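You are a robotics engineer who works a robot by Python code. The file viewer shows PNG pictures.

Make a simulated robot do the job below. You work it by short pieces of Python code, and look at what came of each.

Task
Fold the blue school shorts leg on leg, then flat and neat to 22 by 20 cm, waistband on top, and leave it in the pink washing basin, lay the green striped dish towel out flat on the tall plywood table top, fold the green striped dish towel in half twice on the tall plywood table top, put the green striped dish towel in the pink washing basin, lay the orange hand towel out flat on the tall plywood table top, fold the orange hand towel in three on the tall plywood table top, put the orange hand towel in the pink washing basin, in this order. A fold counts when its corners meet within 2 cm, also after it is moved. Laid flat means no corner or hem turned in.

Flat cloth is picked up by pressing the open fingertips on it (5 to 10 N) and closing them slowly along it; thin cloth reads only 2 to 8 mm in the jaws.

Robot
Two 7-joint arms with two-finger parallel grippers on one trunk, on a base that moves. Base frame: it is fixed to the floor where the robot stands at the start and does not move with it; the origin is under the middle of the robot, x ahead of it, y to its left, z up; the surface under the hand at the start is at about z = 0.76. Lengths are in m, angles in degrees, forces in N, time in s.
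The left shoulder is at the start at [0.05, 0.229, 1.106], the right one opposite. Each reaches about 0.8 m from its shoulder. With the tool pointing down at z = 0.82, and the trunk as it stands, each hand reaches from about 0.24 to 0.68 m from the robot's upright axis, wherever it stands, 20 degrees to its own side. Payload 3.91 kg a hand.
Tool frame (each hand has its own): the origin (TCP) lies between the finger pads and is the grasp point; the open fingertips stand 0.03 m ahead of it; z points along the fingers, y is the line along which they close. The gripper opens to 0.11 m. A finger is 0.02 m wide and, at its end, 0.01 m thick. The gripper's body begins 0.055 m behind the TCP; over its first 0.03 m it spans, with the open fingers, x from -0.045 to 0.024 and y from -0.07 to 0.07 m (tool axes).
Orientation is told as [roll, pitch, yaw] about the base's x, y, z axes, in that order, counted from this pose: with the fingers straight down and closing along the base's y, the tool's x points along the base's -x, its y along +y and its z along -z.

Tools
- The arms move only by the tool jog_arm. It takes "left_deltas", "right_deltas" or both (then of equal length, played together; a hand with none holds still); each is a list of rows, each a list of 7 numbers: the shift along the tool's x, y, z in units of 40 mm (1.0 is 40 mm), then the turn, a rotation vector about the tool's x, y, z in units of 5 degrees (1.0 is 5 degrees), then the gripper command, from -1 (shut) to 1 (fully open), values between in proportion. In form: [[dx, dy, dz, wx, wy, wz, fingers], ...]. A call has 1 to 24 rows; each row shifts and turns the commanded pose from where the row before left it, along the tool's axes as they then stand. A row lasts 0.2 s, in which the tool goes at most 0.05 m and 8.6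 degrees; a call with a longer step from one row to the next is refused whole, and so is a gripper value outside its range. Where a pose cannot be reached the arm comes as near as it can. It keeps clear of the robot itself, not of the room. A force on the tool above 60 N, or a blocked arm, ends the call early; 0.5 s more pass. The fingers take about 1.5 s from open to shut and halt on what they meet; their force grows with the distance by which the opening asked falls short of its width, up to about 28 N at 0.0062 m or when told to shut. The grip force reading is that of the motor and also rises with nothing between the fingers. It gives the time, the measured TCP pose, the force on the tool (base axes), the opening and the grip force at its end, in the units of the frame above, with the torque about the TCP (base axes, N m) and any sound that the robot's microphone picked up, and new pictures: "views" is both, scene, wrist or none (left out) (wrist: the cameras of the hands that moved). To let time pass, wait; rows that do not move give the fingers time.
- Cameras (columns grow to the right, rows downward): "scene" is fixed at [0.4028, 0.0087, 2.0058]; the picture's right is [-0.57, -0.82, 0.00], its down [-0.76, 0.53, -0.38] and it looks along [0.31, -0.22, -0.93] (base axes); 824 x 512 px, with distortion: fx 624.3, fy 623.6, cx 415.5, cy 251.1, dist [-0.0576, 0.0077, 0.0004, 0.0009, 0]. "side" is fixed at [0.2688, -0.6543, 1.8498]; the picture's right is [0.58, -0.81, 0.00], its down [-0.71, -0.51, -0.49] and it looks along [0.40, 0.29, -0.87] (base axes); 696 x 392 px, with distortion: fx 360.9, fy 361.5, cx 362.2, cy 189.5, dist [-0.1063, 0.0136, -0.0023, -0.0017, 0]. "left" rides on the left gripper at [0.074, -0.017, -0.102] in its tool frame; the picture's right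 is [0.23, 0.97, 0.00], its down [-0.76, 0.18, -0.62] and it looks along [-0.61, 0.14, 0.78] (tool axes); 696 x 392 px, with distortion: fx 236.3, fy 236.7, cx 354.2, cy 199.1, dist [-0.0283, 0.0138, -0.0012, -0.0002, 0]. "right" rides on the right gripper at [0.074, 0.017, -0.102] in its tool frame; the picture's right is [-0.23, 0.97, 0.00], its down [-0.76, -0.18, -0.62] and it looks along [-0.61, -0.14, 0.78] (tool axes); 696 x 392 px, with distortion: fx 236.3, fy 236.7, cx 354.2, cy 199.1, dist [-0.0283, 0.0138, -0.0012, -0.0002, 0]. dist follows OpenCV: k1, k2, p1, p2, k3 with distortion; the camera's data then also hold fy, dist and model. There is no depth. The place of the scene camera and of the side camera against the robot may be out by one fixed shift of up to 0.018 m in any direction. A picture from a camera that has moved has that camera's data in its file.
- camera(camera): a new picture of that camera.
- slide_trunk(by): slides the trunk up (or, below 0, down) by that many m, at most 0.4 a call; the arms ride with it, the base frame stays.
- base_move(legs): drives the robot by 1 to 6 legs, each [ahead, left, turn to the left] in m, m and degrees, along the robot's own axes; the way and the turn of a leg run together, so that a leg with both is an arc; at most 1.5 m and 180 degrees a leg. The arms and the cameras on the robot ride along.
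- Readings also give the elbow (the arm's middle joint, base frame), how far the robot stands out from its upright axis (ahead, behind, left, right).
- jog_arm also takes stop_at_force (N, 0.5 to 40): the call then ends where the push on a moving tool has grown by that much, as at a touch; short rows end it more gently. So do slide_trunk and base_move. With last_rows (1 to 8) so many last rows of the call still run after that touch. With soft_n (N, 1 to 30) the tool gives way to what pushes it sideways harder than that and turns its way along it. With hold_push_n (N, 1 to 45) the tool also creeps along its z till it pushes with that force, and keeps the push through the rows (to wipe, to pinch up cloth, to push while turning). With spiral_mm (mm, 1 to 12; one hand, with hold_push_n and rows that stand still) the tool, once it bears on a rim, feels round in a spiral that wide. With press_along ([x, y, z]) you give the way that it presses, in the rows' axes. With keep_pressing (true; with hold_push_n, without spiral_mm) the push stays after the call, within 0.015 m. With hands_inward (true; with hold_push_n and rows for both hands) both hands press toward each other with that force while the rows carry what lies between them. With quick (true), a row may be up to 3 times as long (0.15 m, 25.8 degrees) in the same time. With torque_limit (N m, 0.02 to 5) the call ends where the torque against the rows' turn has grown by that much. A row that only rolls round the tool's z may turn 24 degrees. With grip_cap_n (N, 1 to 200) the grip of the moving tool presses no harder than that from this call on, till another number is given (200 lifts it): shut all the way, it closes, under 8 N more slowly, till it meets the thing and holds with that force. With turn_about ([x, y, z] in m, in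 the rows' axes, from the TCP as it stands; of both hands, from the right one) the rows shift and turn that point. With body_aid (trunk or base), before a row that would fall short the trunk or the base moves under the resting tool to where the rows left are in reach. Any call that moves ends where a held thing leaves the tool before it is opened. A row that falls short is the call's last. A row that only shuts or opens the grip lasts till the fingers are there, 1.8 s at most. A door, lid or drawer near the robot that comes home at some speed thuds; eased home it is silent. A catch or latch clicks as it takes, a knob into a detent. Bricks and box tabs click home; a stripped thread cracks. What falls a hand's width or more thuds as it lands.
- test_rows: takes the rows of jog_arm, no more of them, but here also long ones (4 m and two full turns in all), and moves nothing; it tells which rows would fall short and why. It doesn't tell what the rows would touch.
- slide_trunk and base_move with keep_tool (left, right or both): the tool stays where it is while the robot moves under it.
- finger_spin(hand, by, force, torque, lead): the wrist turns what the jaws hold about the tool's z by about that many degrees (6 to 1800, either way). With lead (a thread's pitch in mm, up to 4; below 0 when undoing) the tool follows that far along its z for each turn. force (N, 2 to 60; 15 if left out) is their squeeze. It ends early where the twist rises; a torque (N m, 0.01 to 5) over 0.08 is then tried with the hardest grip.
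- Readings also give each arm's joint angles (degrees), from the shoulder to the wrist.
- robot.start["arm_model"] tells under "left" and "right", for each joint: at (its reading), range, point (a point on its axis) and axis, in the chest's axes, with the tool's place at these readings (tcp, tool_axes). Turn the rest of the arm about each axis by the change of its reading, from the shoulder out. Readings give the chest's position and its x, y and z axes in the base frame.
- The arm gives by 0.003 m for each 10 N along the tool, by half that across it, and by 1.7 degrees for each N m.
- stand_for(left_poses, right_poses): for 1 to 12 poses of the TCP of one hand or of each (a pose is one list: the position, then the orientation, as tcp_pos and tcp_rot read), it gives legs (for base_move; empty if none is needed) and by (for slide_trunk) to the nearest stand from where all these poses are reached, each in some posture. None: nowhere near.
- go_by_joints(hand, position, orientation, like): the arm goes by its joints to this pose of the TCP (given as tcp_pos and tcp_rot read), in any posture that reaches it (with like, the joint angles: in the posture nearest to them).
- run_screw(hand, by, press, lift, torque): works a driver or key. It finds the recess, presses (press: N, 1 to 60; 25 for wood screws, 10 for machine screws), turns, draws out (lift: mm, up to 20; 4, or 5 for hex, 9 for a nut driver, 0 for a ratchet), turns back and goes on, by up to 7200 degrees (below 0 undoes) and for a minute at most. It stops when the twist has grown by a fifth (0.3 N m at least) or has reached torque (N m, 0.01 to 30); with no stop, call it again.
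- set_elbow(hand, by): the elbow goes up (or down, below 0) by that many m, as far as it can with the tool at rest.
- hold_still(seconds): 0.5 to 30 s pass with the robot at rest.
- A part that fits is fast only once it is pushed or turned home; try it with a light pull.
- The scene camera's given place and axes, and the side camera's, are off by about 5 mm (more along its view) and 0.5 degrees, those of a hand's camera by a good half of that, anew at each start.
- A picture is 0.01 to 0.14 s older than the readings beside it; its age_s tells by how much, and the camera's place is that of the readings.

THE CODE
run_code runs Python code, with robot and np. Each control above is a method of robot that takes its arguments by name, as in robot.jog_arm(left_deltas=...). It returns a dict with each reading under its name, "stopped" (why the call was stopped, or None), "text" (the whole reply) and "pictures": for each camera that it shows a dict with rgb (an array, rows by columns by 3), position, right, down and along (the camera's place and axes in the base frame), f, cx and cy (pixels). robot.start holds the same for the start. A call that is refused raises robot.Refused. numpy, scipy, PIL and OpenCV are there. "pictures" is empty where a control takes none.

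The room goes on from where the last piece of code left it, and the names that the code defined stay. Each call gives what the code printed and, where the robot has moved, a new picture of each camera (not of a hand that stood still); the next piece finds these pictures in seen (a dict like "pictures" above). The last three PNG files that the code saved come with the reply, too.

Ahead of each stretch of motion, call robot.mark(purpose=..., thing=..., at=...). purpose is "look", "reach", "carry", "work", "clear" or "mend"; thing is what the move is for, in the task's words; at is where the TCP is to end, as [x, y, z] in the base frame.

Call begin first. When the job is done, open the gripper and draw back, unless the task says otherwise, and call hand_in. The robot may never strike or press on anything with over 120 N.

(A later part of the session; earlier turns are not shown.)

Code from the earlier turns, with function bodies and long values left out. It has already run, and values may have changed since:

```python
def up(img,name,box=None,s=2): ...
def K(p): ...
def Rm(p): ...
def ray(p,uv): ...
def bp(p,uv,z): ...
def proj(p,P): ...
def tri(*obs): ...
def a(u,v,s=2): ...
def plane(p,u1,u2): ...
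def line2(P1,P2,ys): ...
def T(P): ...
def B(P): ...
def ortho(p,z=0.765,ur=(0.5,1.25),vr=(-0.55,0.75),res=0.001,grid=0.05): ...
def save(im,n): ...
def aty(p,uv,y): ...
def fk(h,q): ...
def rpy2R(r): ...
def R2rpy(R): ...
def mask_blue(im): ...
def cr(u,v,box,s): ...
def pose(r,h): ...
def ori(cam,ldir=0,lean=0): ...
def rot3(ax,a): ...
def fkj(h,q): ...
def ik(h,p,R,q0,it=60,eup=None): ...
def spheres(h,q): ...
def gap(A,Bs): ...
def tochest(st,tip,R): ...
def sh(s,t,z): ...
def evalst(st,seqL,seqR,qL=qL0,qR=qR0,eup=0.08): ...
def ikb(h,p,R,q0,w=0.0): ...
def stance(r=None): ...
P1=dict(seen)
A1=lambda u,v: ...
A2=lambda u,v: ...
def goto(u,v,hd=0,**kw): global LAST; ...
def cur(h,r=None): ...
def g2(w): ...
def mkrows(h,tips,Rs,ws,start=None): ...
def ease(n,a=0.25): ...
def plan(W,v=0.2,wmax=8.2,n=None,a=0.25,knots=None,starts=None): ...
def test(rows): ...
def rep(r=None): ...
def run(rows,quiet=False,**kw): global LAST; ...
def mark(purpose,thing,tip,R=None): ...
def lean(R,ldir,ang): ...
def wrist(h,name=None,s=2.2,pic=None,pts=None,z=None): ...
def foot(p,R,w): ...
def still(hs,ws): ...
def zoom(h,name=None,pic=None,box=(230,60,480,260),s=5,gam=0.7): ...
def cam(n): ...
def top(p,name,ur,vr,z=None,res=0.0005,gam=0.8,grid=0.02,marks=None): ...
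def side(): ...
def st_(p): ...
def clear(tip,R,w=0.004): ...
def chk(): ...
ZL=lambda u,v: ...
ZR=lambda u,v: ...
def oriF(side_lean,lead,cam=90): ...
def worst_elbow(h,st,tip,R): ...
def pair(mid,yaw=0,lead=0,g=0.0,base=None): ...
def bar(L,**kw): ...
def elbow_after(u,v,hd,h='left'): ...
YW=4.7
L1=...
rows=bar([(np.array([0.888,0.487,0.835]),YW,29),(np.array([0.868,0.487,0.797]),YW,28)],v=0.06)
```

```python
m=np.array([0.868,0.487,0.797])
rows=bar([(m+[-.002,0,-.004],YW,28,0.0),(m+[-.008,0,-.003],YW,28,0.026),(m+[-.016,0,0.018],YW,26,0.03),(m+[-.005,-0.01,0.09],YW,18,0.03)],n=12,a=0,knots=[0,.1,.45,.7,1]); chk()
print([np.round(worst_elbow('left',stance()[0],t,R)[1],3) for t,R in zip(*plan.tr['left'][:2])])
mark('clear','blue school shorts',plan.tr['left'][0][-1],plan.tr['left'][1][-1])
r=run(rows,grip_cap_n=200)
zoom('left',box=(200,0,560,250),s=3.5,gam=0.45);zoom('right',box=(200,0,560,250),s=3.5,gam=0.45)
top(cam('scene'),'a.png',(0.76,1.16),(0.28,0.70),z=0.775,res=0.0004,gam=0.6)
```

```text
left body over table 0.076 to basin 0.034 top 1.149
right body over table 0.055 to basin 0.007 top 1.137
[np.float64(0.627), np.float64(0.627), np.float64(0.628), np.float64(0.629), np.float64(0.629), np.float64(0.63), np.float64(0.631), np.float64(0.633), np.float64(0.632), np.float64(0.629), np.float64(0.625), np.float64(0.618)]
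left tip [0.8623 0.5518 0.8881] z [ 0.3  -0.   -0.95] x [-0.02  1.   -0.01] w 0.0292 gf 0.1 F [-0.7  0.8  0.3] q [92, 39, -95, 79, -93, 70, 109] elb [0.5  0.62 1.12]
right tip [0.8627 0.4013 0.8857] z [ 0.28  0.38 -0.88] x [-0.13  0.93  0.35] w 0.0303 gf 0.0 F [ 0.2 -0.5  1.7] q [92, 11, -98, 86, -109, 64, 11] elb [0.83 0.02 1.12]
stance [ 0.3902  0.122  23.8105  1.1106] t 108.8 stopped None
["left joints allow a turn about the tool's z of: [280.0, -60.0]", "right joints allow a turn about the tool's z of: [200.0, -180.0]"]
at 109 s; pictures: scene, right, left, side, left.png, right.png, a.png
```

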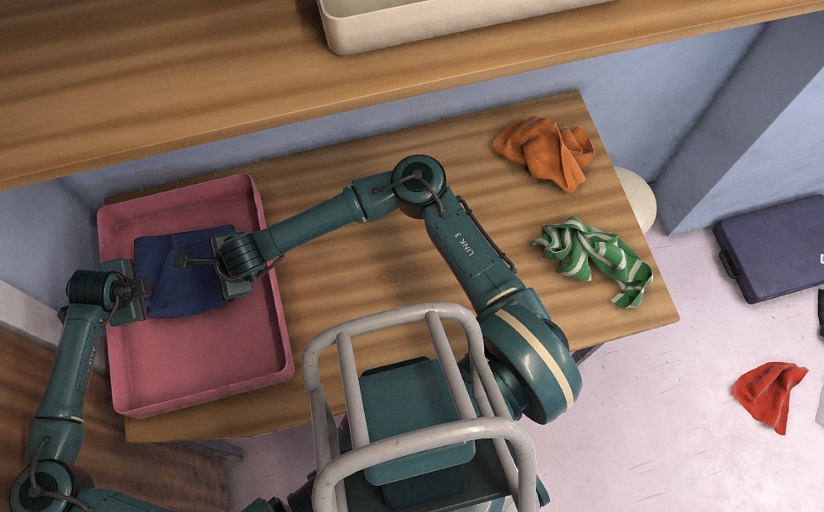

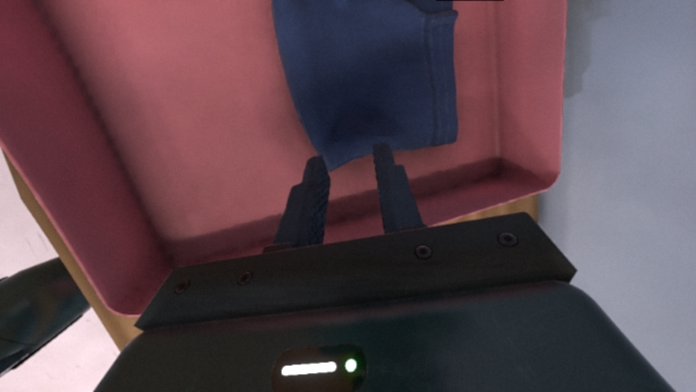

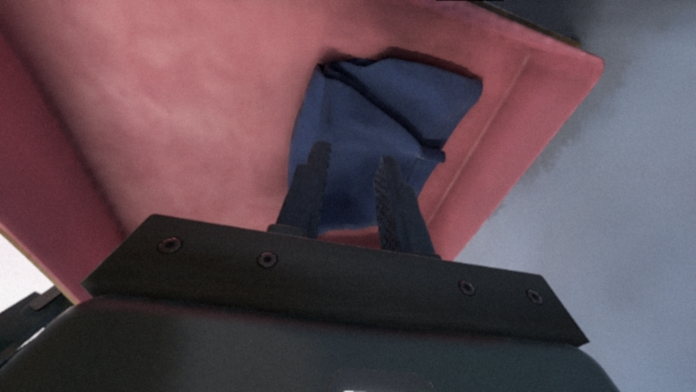

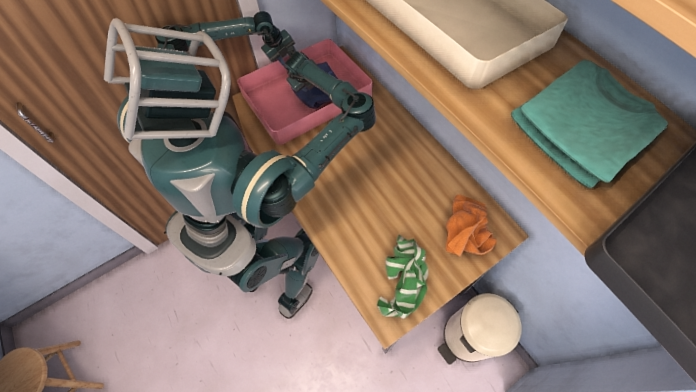

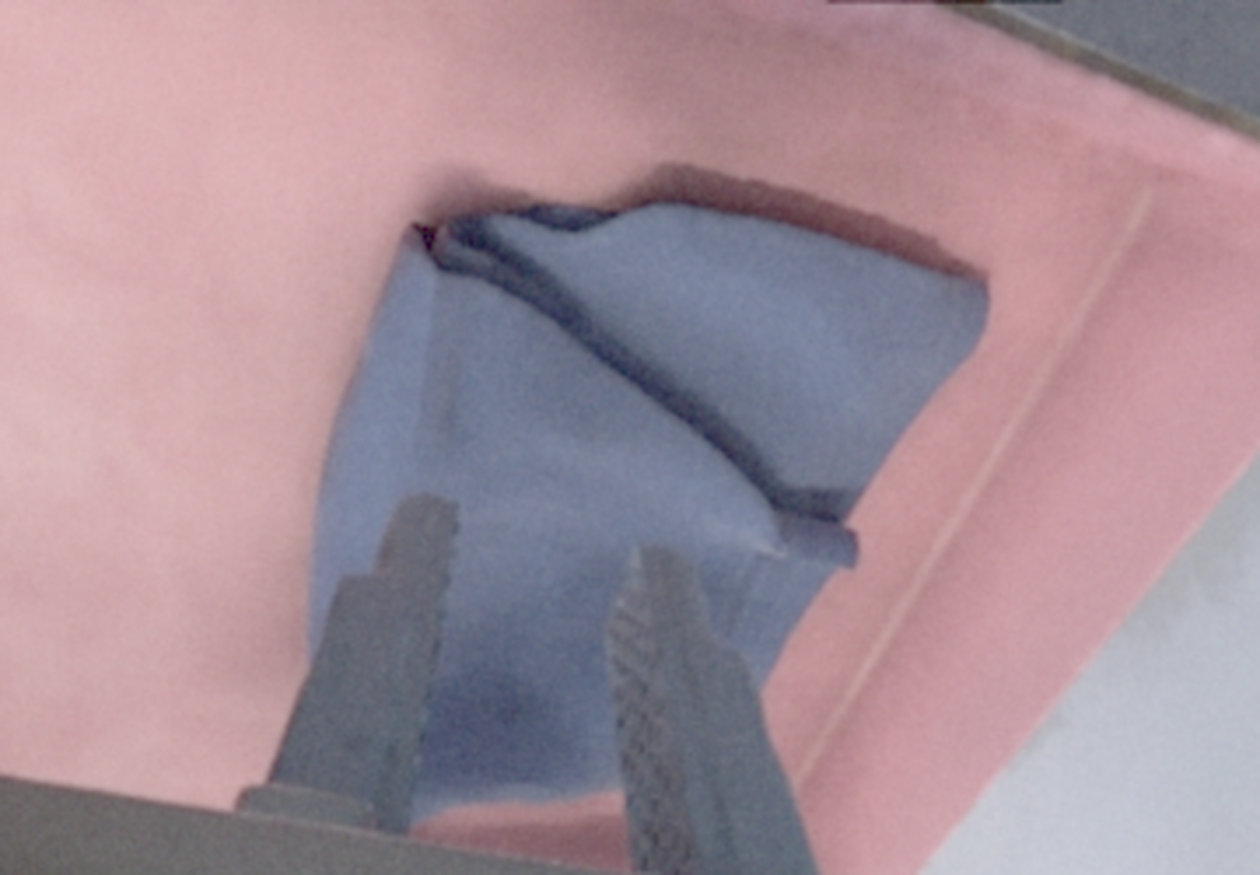

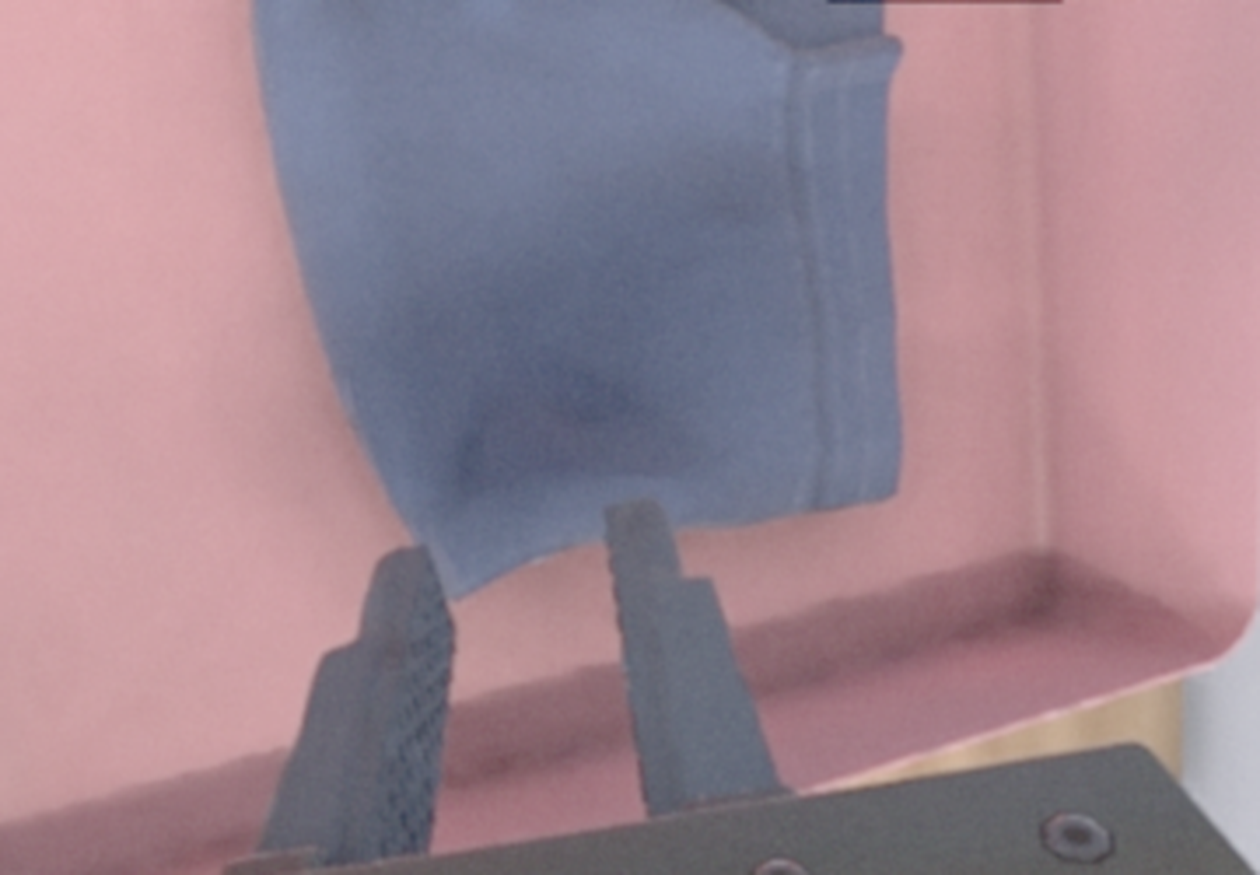

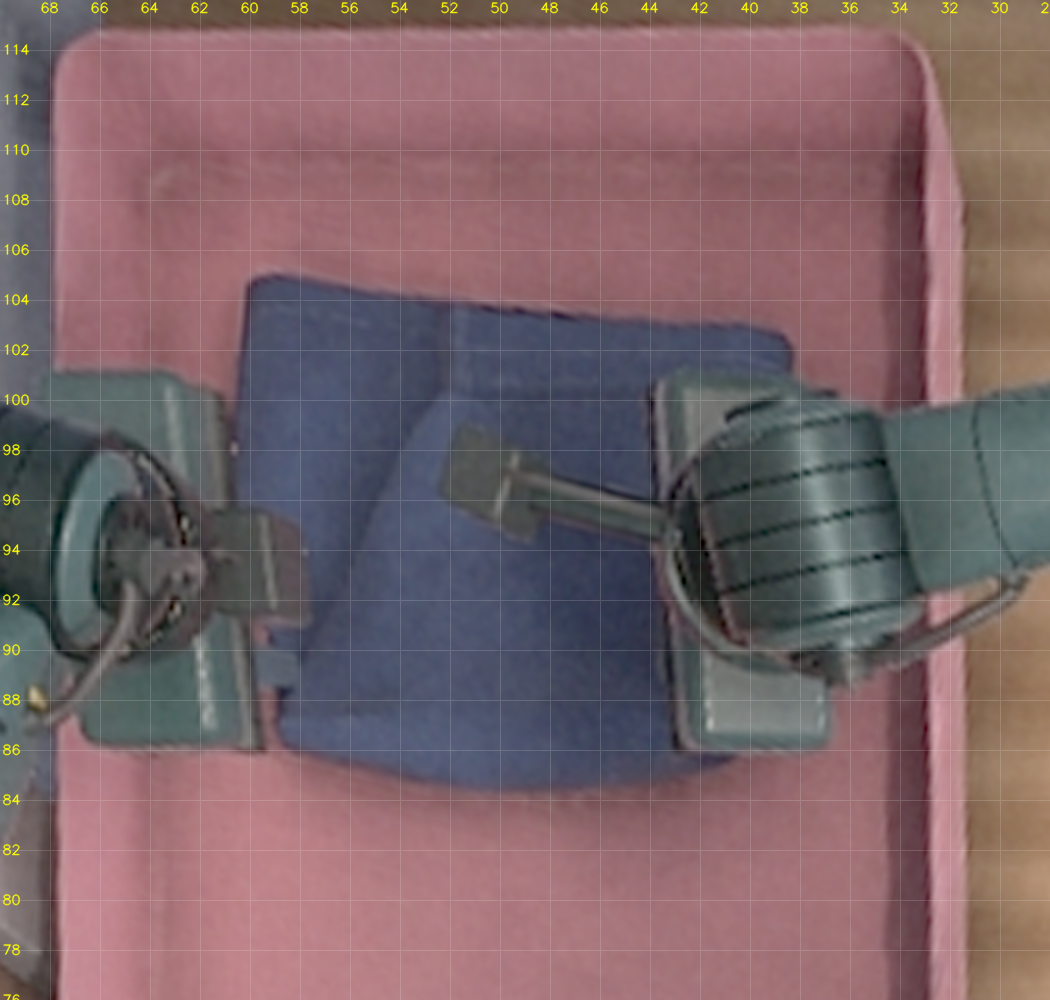

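```python
P3=dict(seen); l=seen['left']; rr=seen['right']; s1=seen['scene']
Z=lambda u,v: cr(u,v,(200,0),3.5)
def sp(u,v,z=0.775,p=None): return tuple(proj(p or s1,B([u,v,z]))[0])
for n,ob in {'hem outer':((l,Z(985,290)),(s1,sp(1.048,0.599))),'waist corner':((l,Z(857,566)),(s1,sp(1.039,0.515)),(rr,Z(902,45))),'fold left':((l,Z(412,225)),(s1,sp(0.862,0.588))),'waist right':((rr,Z(898,492)),(s1,sp(1.023,0.383))),'band seam':((l,Z(778,550)),(s1,sp(1.003,0.515)),(rr,Z(792,55)))}.items():
    X,e=tri(*ob); print(n,T(X),e)
top(l,'a.png',(0.80,1.12),(0.34,0.68),z=0.778,res=0.0003,gam=0.45); top(rr,'b.png',(0.80,1.12),(0.34,0.68),z=0.775,res=0.0003,gam=0.45)
zoom('left',name='c.png',box=(300,30,510,180),s=6,gam=0.35)
```

```text
hem outer [1.0494 0.5997 0.7714] [0.0008, 0.0008]
waist corner [1.0209 0.5093 0.8007] [0.0047, 0.0046, 0.0086]
fold left [0.8542 0.5832 0.7895] [0.0022, 0.0022]
waist right [1.0286 0.3847 0.7605] [0.0021, 0.0021]
band seam [0.9873 0.5107 0.7979] [0.004, 0.0048, 0.0079]
at 109 s; pictures: a.png, b.png, c.png
```

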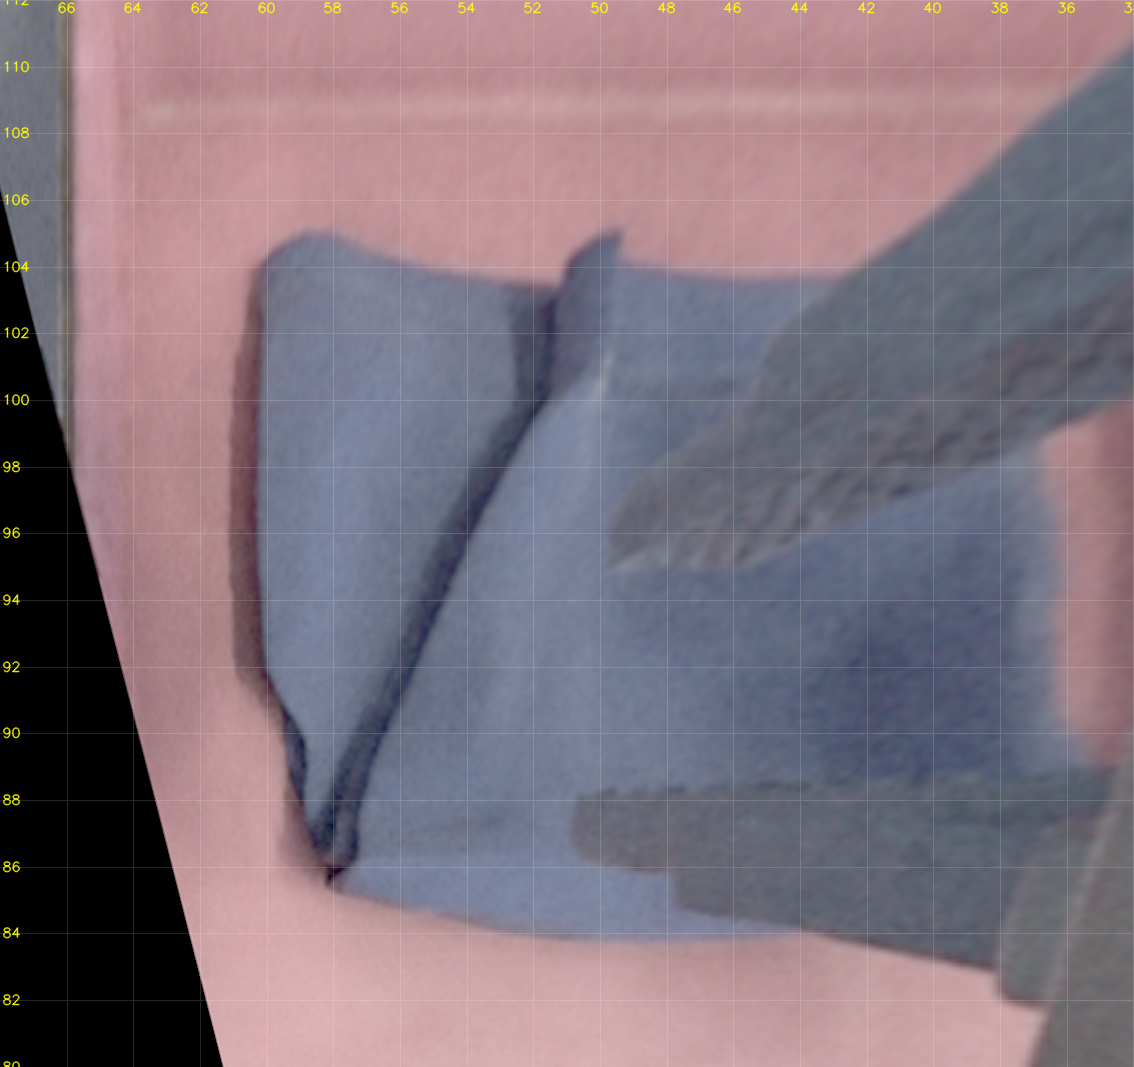

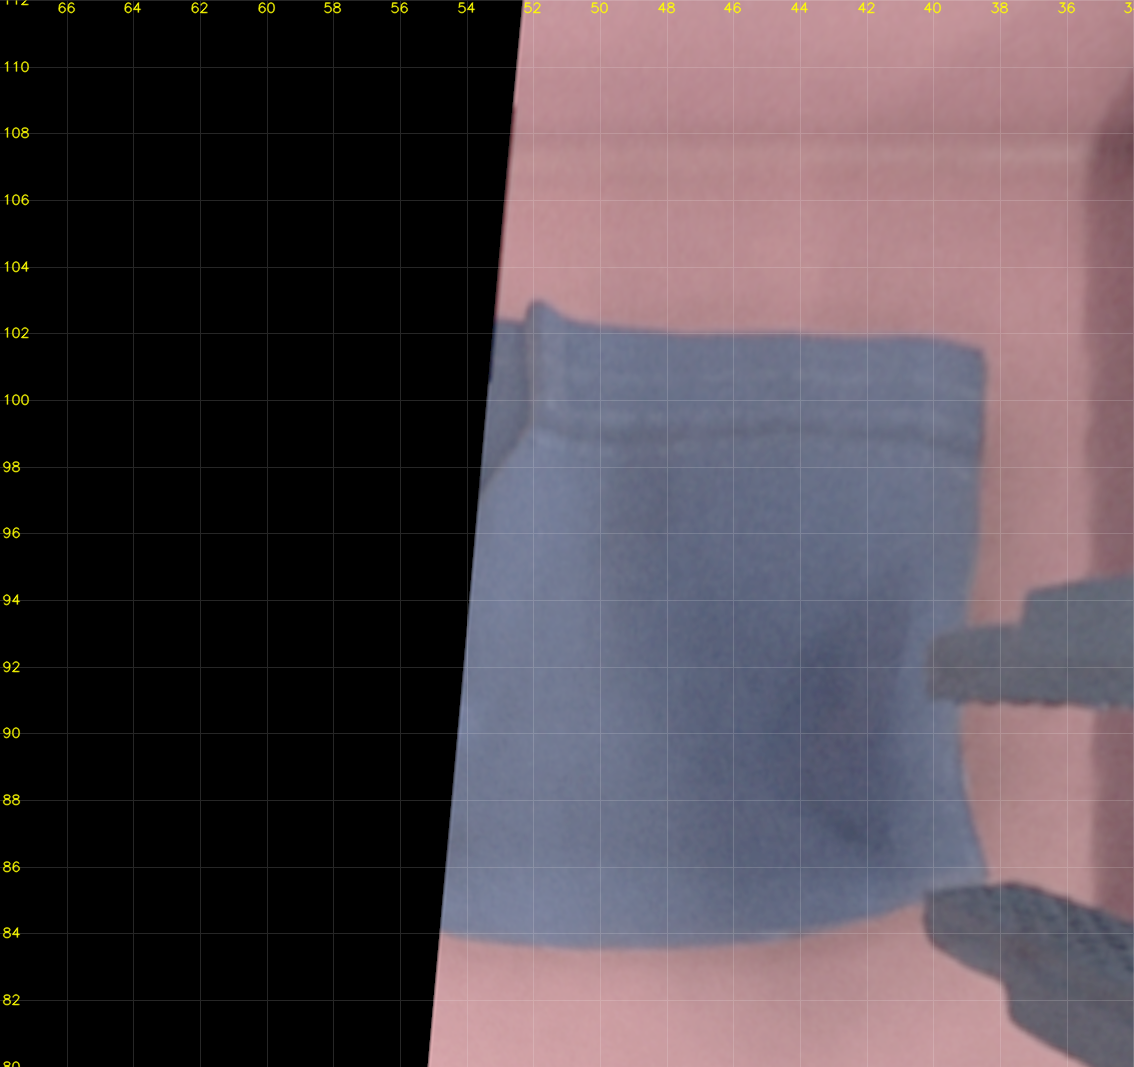

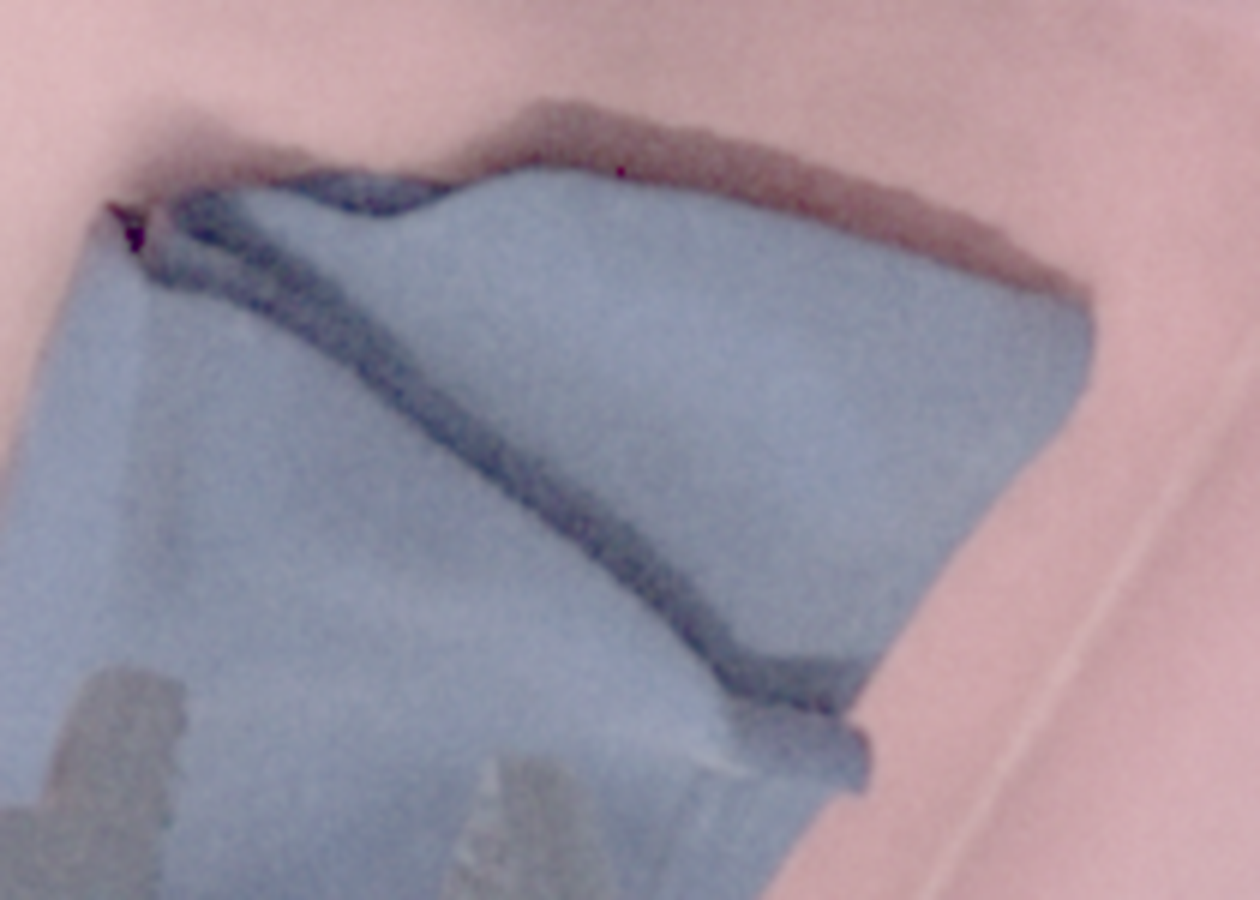

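```python
top(cam('scene'),'a.png',(0.60,0.90),(-0.49,-0.19),z=0.775,res=0.0003,gam=0.85)
top(P1['right'],'b.png',(0.60,0.90),(-0.49,-0.19),z=0.775,res=0.0003,gam=0.85)
i1=top(side(),None,(0.60,0.90),(-0.49,-0.19),z=0.775,res=0.0004,gam=0.85); i2=top(P1['left'],None,(0.60,0.90),(-0.49,-0.19),z=0.775,res=0.0004,gam=0.85)
save(np.hstack([i1,i2]),'c.png')
```

```text
at 109 s; pictures: a.png, b.png, c.png
```

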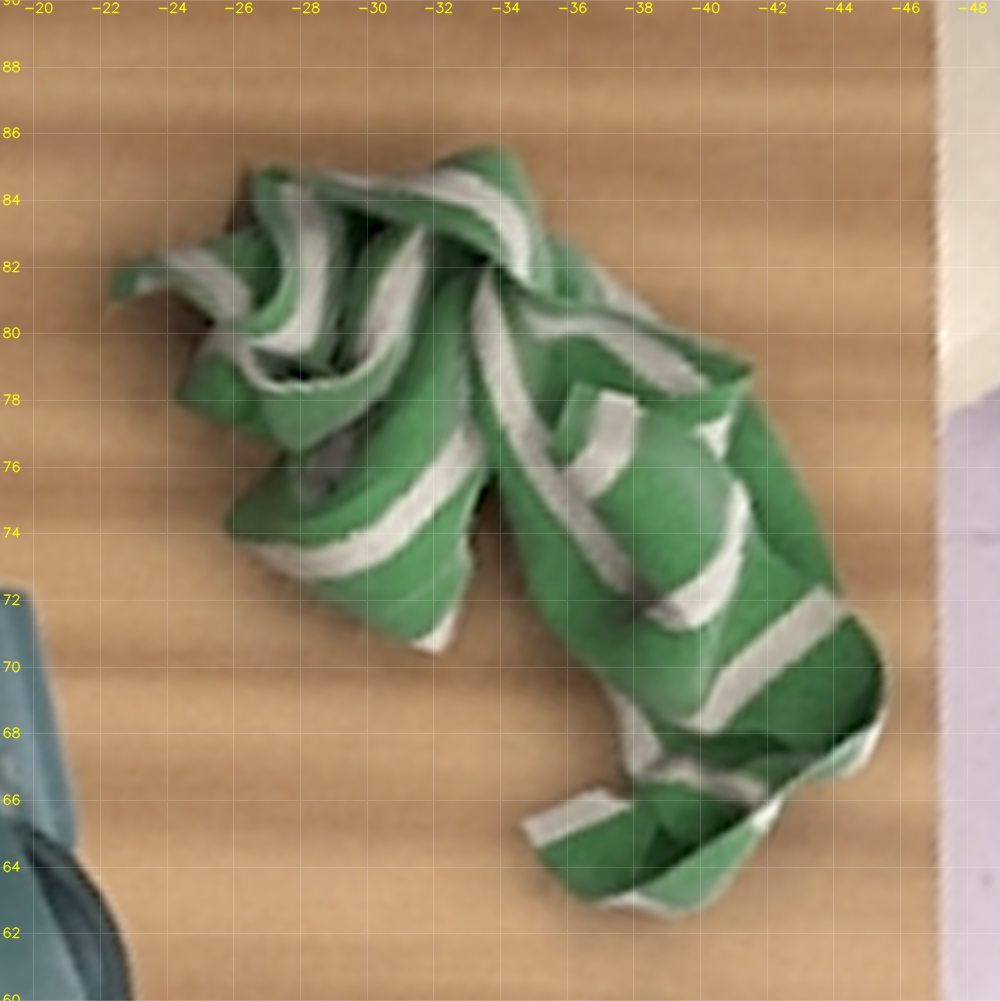

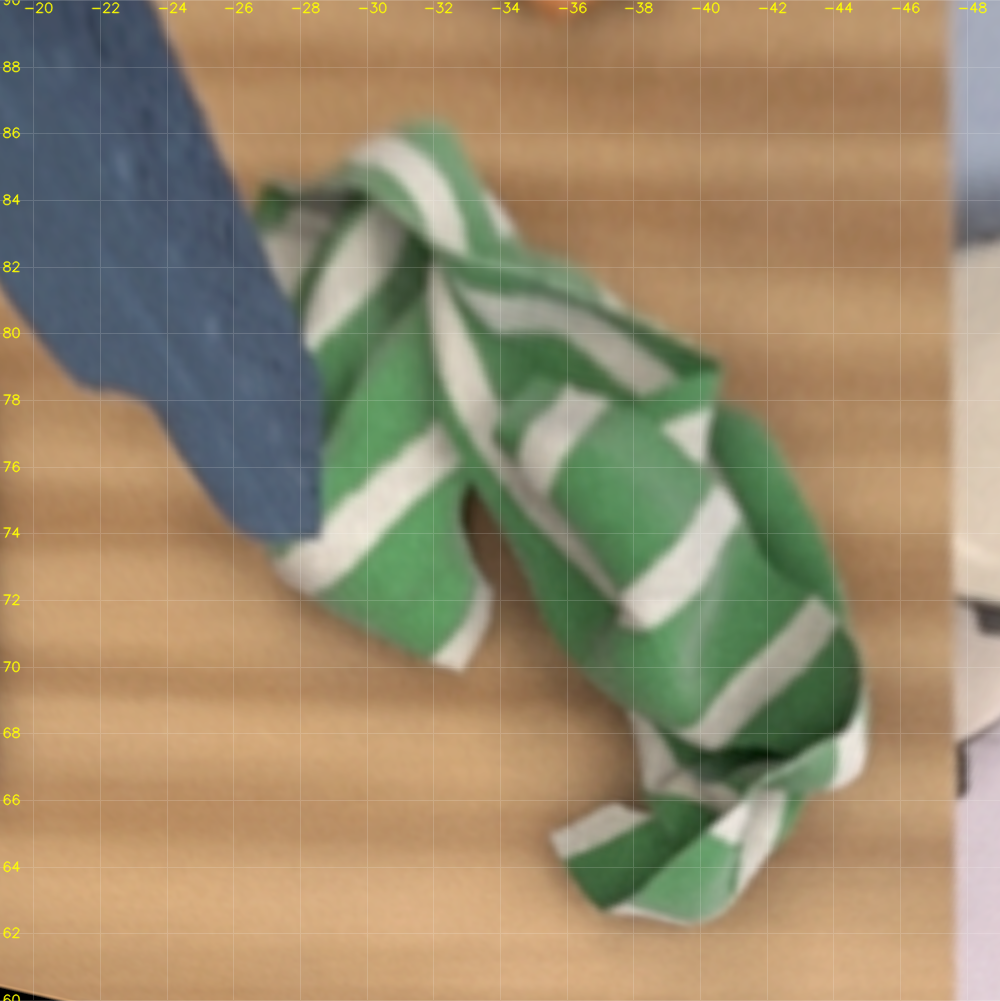

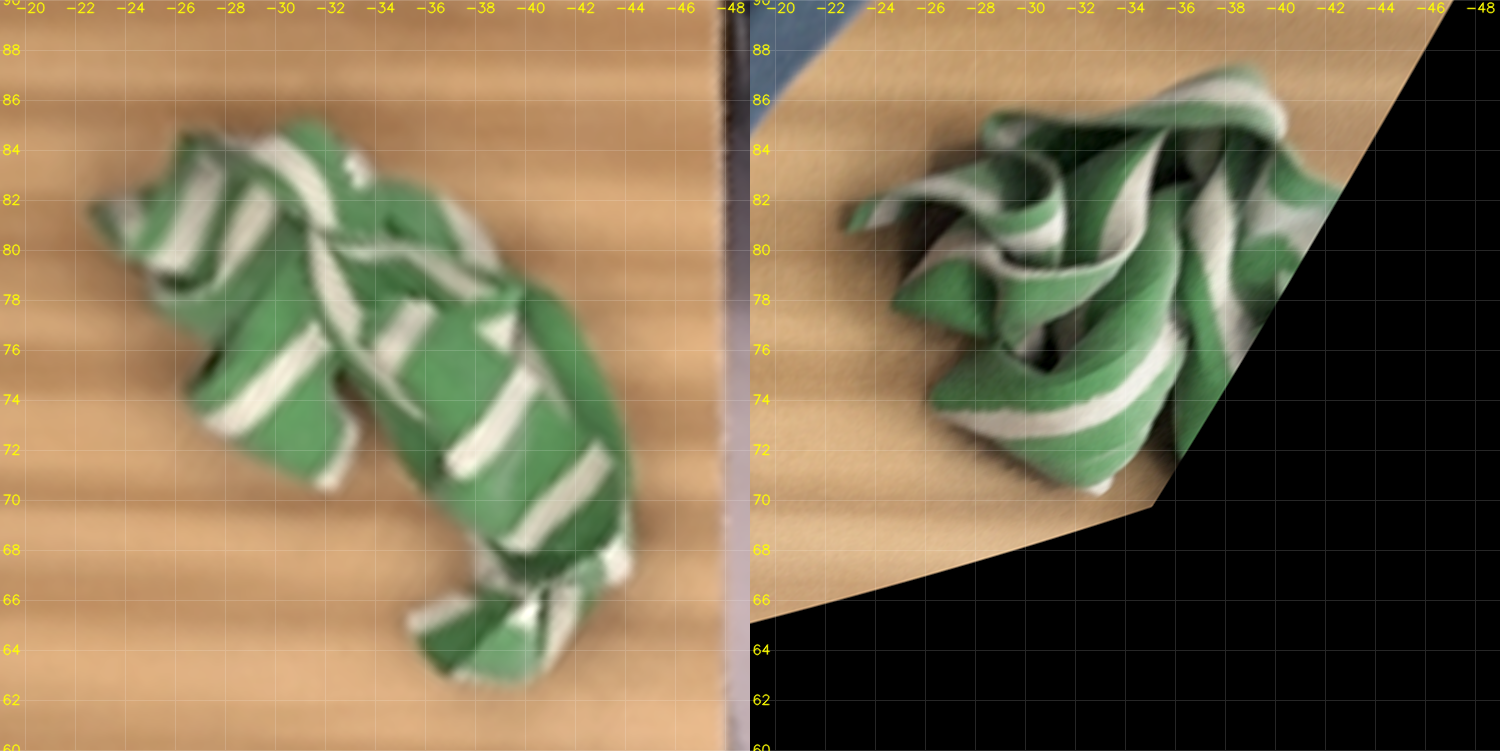

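```python
sA=cam('scene'); sS=side()
for n,ob in {'A':((sA,sp(0.6525,-0.347,p=sA)),(P1['right'],sp(0.649,-0.355,p=P1['right'])),(sS,sp(0.653,-0.351,p=sS))),'B':((sA,sp(0.704,-0.322,p=sA)),(P1['right'],sp(0.698,-0.329,p=P1['right'])),(sS,sp(0.703,-0.324,p=sS))),
  'D':((sA,sp(0.811,-0.224,p=sA)),(P1['left'],sp(0.808,-0.228,p=P1['left'])),(sS,sp(0.813,-0.225,p=sS))),'C':((sA,sp(0.785,-0.363,p=sA)),(P1['right'],sp(0.786,-0.350,p=P1['right'])))}.items():
    X,e=tri(*ob); print(n,T(X),e)
gB=np.array([0.716,-0.322,0.76]); RB=ori(-25); gA=np.array([0.648,-0.366,0.76]); RA=ori(-70)
for st in [(0.385,-0.06,-20,1.11),(0.385,-0.10,-15,1.11),(0.38,-0.08,-22,1.11)]:
    ql,el=ikb('left',*tochest(st,gB,RB),[80,-10,-100,85,-90,75,60]); qr,er=ikb('right',*tochest(st,gA,RA),[85,40,-110,125,-110,70,130])
    print(st,round(el,3),round(er,3),ql.round(),qr.round())
```

```text
A [ 0.6537 -0.3516  0.7645] [0.0013, 0.0035, 0.0025]
B [ 0.7043 -0.325   0.7658] [0.0022, 0.0037, 0.0028]
D [ 0.8102 -0.2255  0.7763] [0.0019, 0.0033, 0.0023]
C [ 0.7759 -0.353   0.7959] [0.0025, 0.0025]
(0.385, -0.06, -20, 1.11) 0.0 0.0 [  81.  -11. -104.   71.  -95.   76.   78.] [  86.   52. -112.  122. -107.   70.  124.]
(0.385, -0.1, -15, 1.11) 0.0 0.0 [  81.   -9. -104.   77.  -96.   75.   78.] [  85.   52. -113.  128. -110.   71.  134.]
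(0.38, -0.08, -22, 1.11) 0.0 0.0 [  81.   -4. -104.   78.  -96.   75.   81.] [  85.   45. -111.  120. -106.   71.  126.]
at 109 s; pictures: none, as the robot has not moved
```

```python
mark('reach','green striped dish towel',gB,RB)
r=goto(0.382,-0.075,-20); rep()
top(cam('scene'),'a.png',(0.76,1.16),(0.28,0.70),z=0.785,res=0.0004,gam=0.6); top(side(),'b.png',(0.76,1.16),(0.28,0.70),z=0.785,res=0.0004,gam=0.6)
```

```text
base [-0.015 -0.201] -43.8 -> [  0.3837  -0.0775 -19.6914   1.1104] None
left tip [ 1.0219 -0.0908  0.8884] z [ 0.22 -0.21 -0.95] x [ 0.67  0.74 -0.01] w 0.0292 gf 0.0 F [0.  1.4 0.4] q [92, 39, -95, 79, -93, 70, 109] elb [0.81 0.2  1.12]
right tip [ 0.9189 -0.1998  0.8856] z [ 0.46  0.08 -0.88] x [0.54 0.76 0.35] w 0.0303 gf 0.1 F [-0.1 -1.   2.5] q [92, 11, -98, 86, -109, 64, 11] elb [ 0.63 -0.45  1.12]
stance [  0.3837  -0.0775 -19.6914   1.1104] t 111.5 stopped None
at 111 s; pictures: scene, right, left, side, a.png, b.png
```

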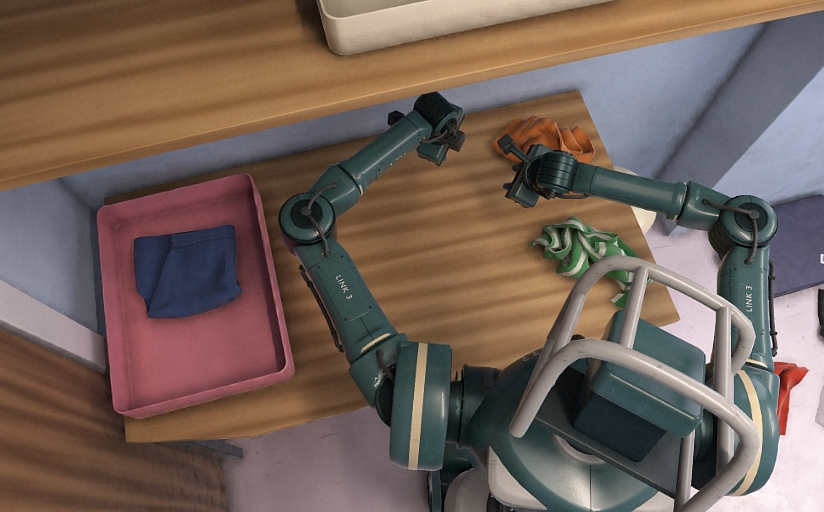

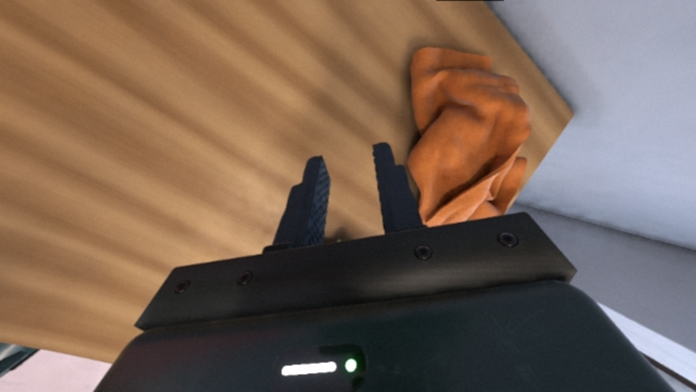

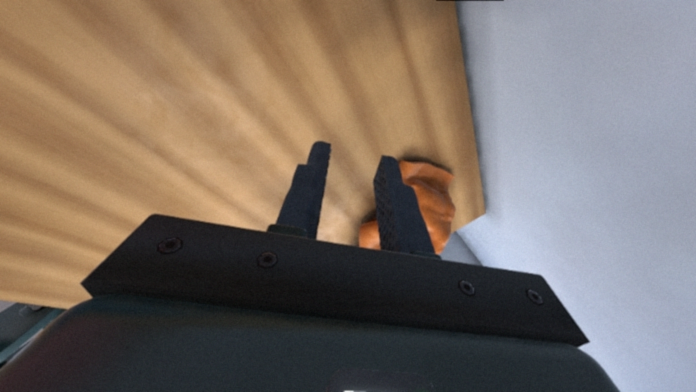

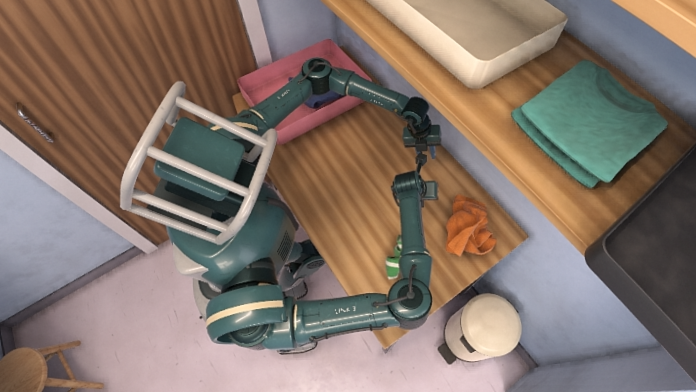

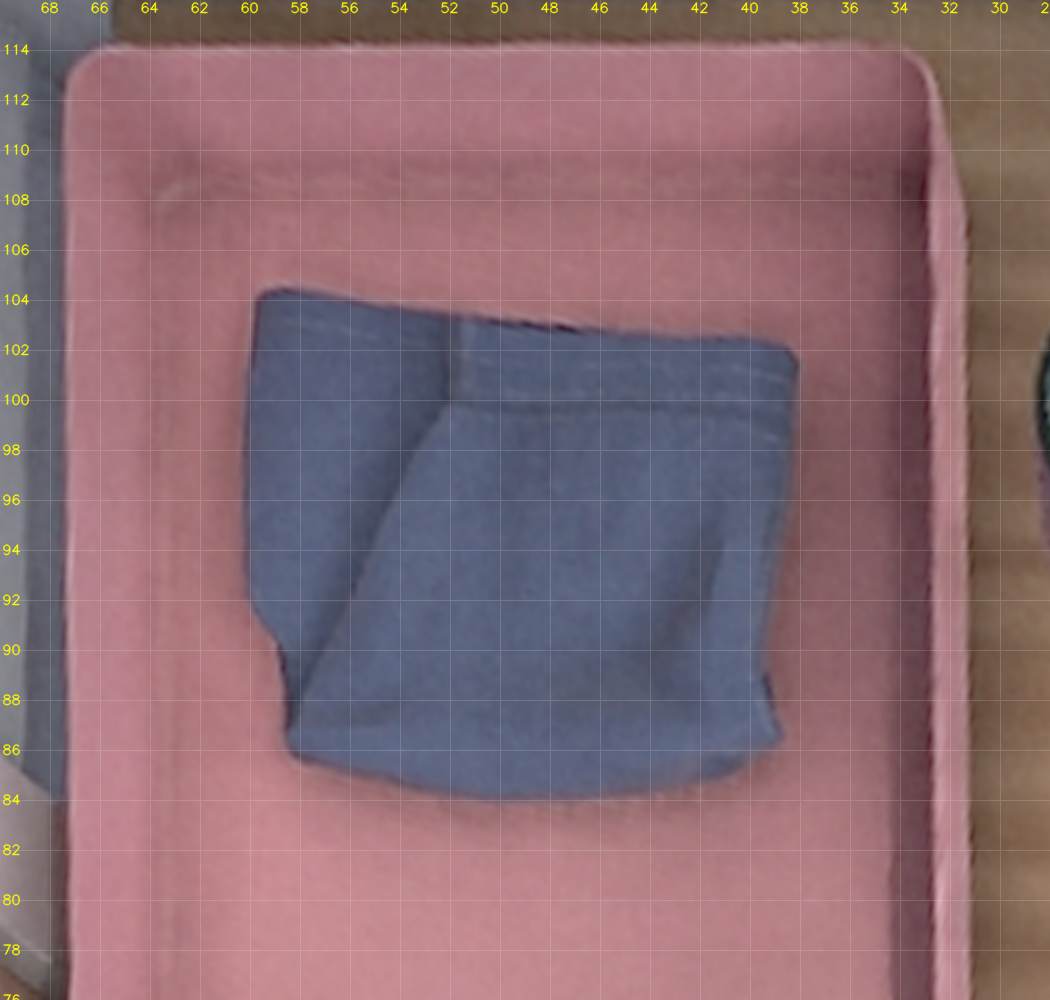

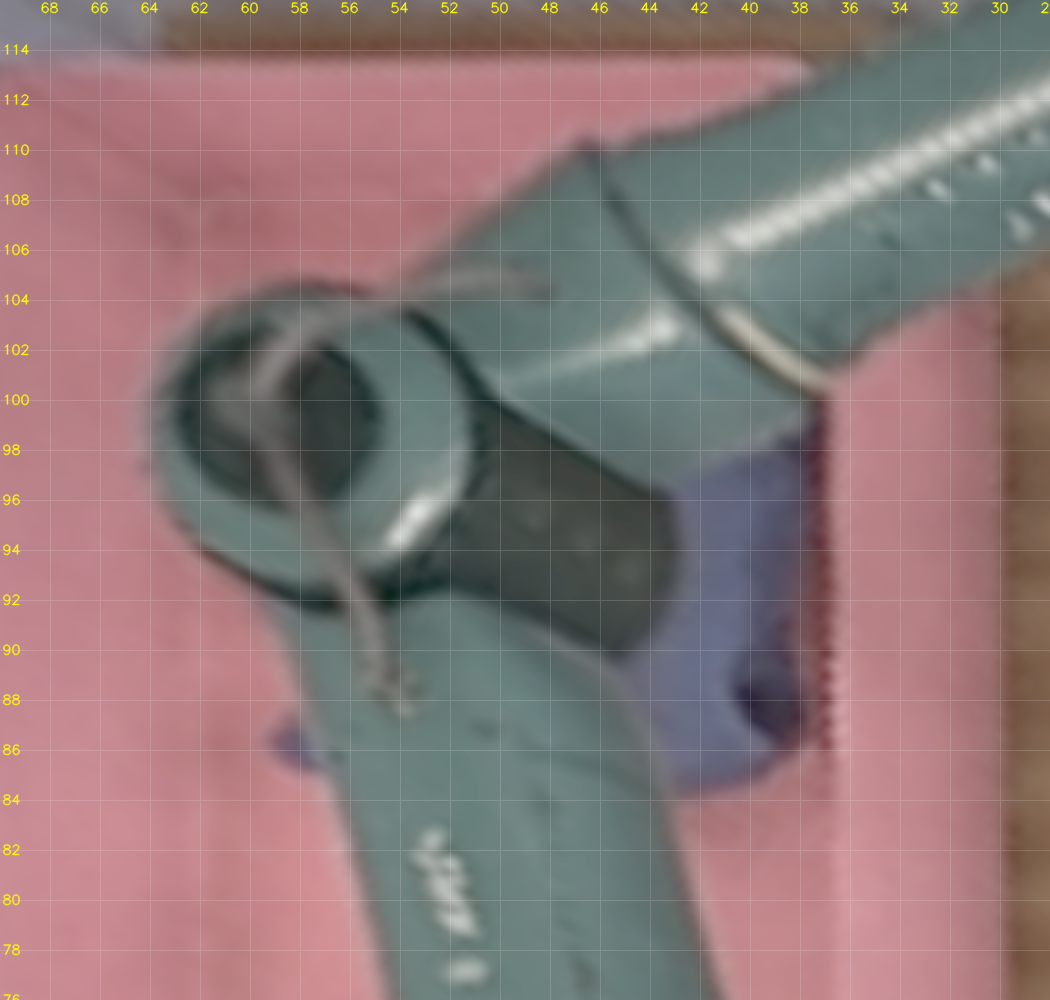

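```python
tl,Rl=cur('left'); tr_,Rr=cur('right')
RB=lean(ori(-25),245,3); RA=lean(ori(-70),20,3)
hB=gB+[0,0,0.06]; hA=np.array([0.625,-0.505,0.85])
WL=[(tl*.45+hB*.55+[0,0.03,0.025],ori(5),0.028),(hB,RB,0.026)]
WR=[(tr_*.4+hA*.6+[0.02,-0.03,0.03],lean(ori(-15),250,14),0.028),(hA,lean(ori(-70),270,12),0.026)]
rows=plan({'left':WL,'right':WR},v=0.2); test(rows)
r=run(rows)
def wtop(h,name,ur,vr,z=0.765,res=0.0002,gam=0.75,marks=None): 
    p=cam(h); top(p,name,ur,vr,z=z,res=res,gam=gam,grid=0.01,marks=marks); return p
wtop('left','a.png',(0.60,0.80),(-0.44,-0.24),marks=foot(gB,RB,.026)); wtop('right','b.png',(0.58,0.78),(-0.48,-0.28),z=0.76,marks=foot(gA,RA,.026))
```

```text
19 rows: every row is in reach
left tip [ 0.7154 -0.3216  0.8197] z [ 0.02  0.05 -1.  ] x [ 0.91 -0.42 -0.  ] w 0.0262 gf 0.1 F [0.4 0.5 0.2] q [87, -9, -100, 77, -91, 83, 81] elb [ 0.77 -0.04  1.09]
right tip [ 0.6249 -0.5052  0.8501] z [-0.    0.21 -0.98] x [ 0.34 -0.92 -0.2 ] w 0.0272 gf 0.0 F [ 0.4  0.  -0.3] q [87, 77, -95, 114, -82, 80, 85] elb [ 0.33 -0.62  1.1 ]
stance [  0.3837  -0.0775 -19.7038   1.1108] t 115.8 stopped None
["left joints allow a turn about the tool's z of: [250.0, -90.0]", "right joints allow a turn about the tool's z of: [80.0, -250.0]"]
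at 116 s; pictures: scene, right, left, side, a.png, b.png
```

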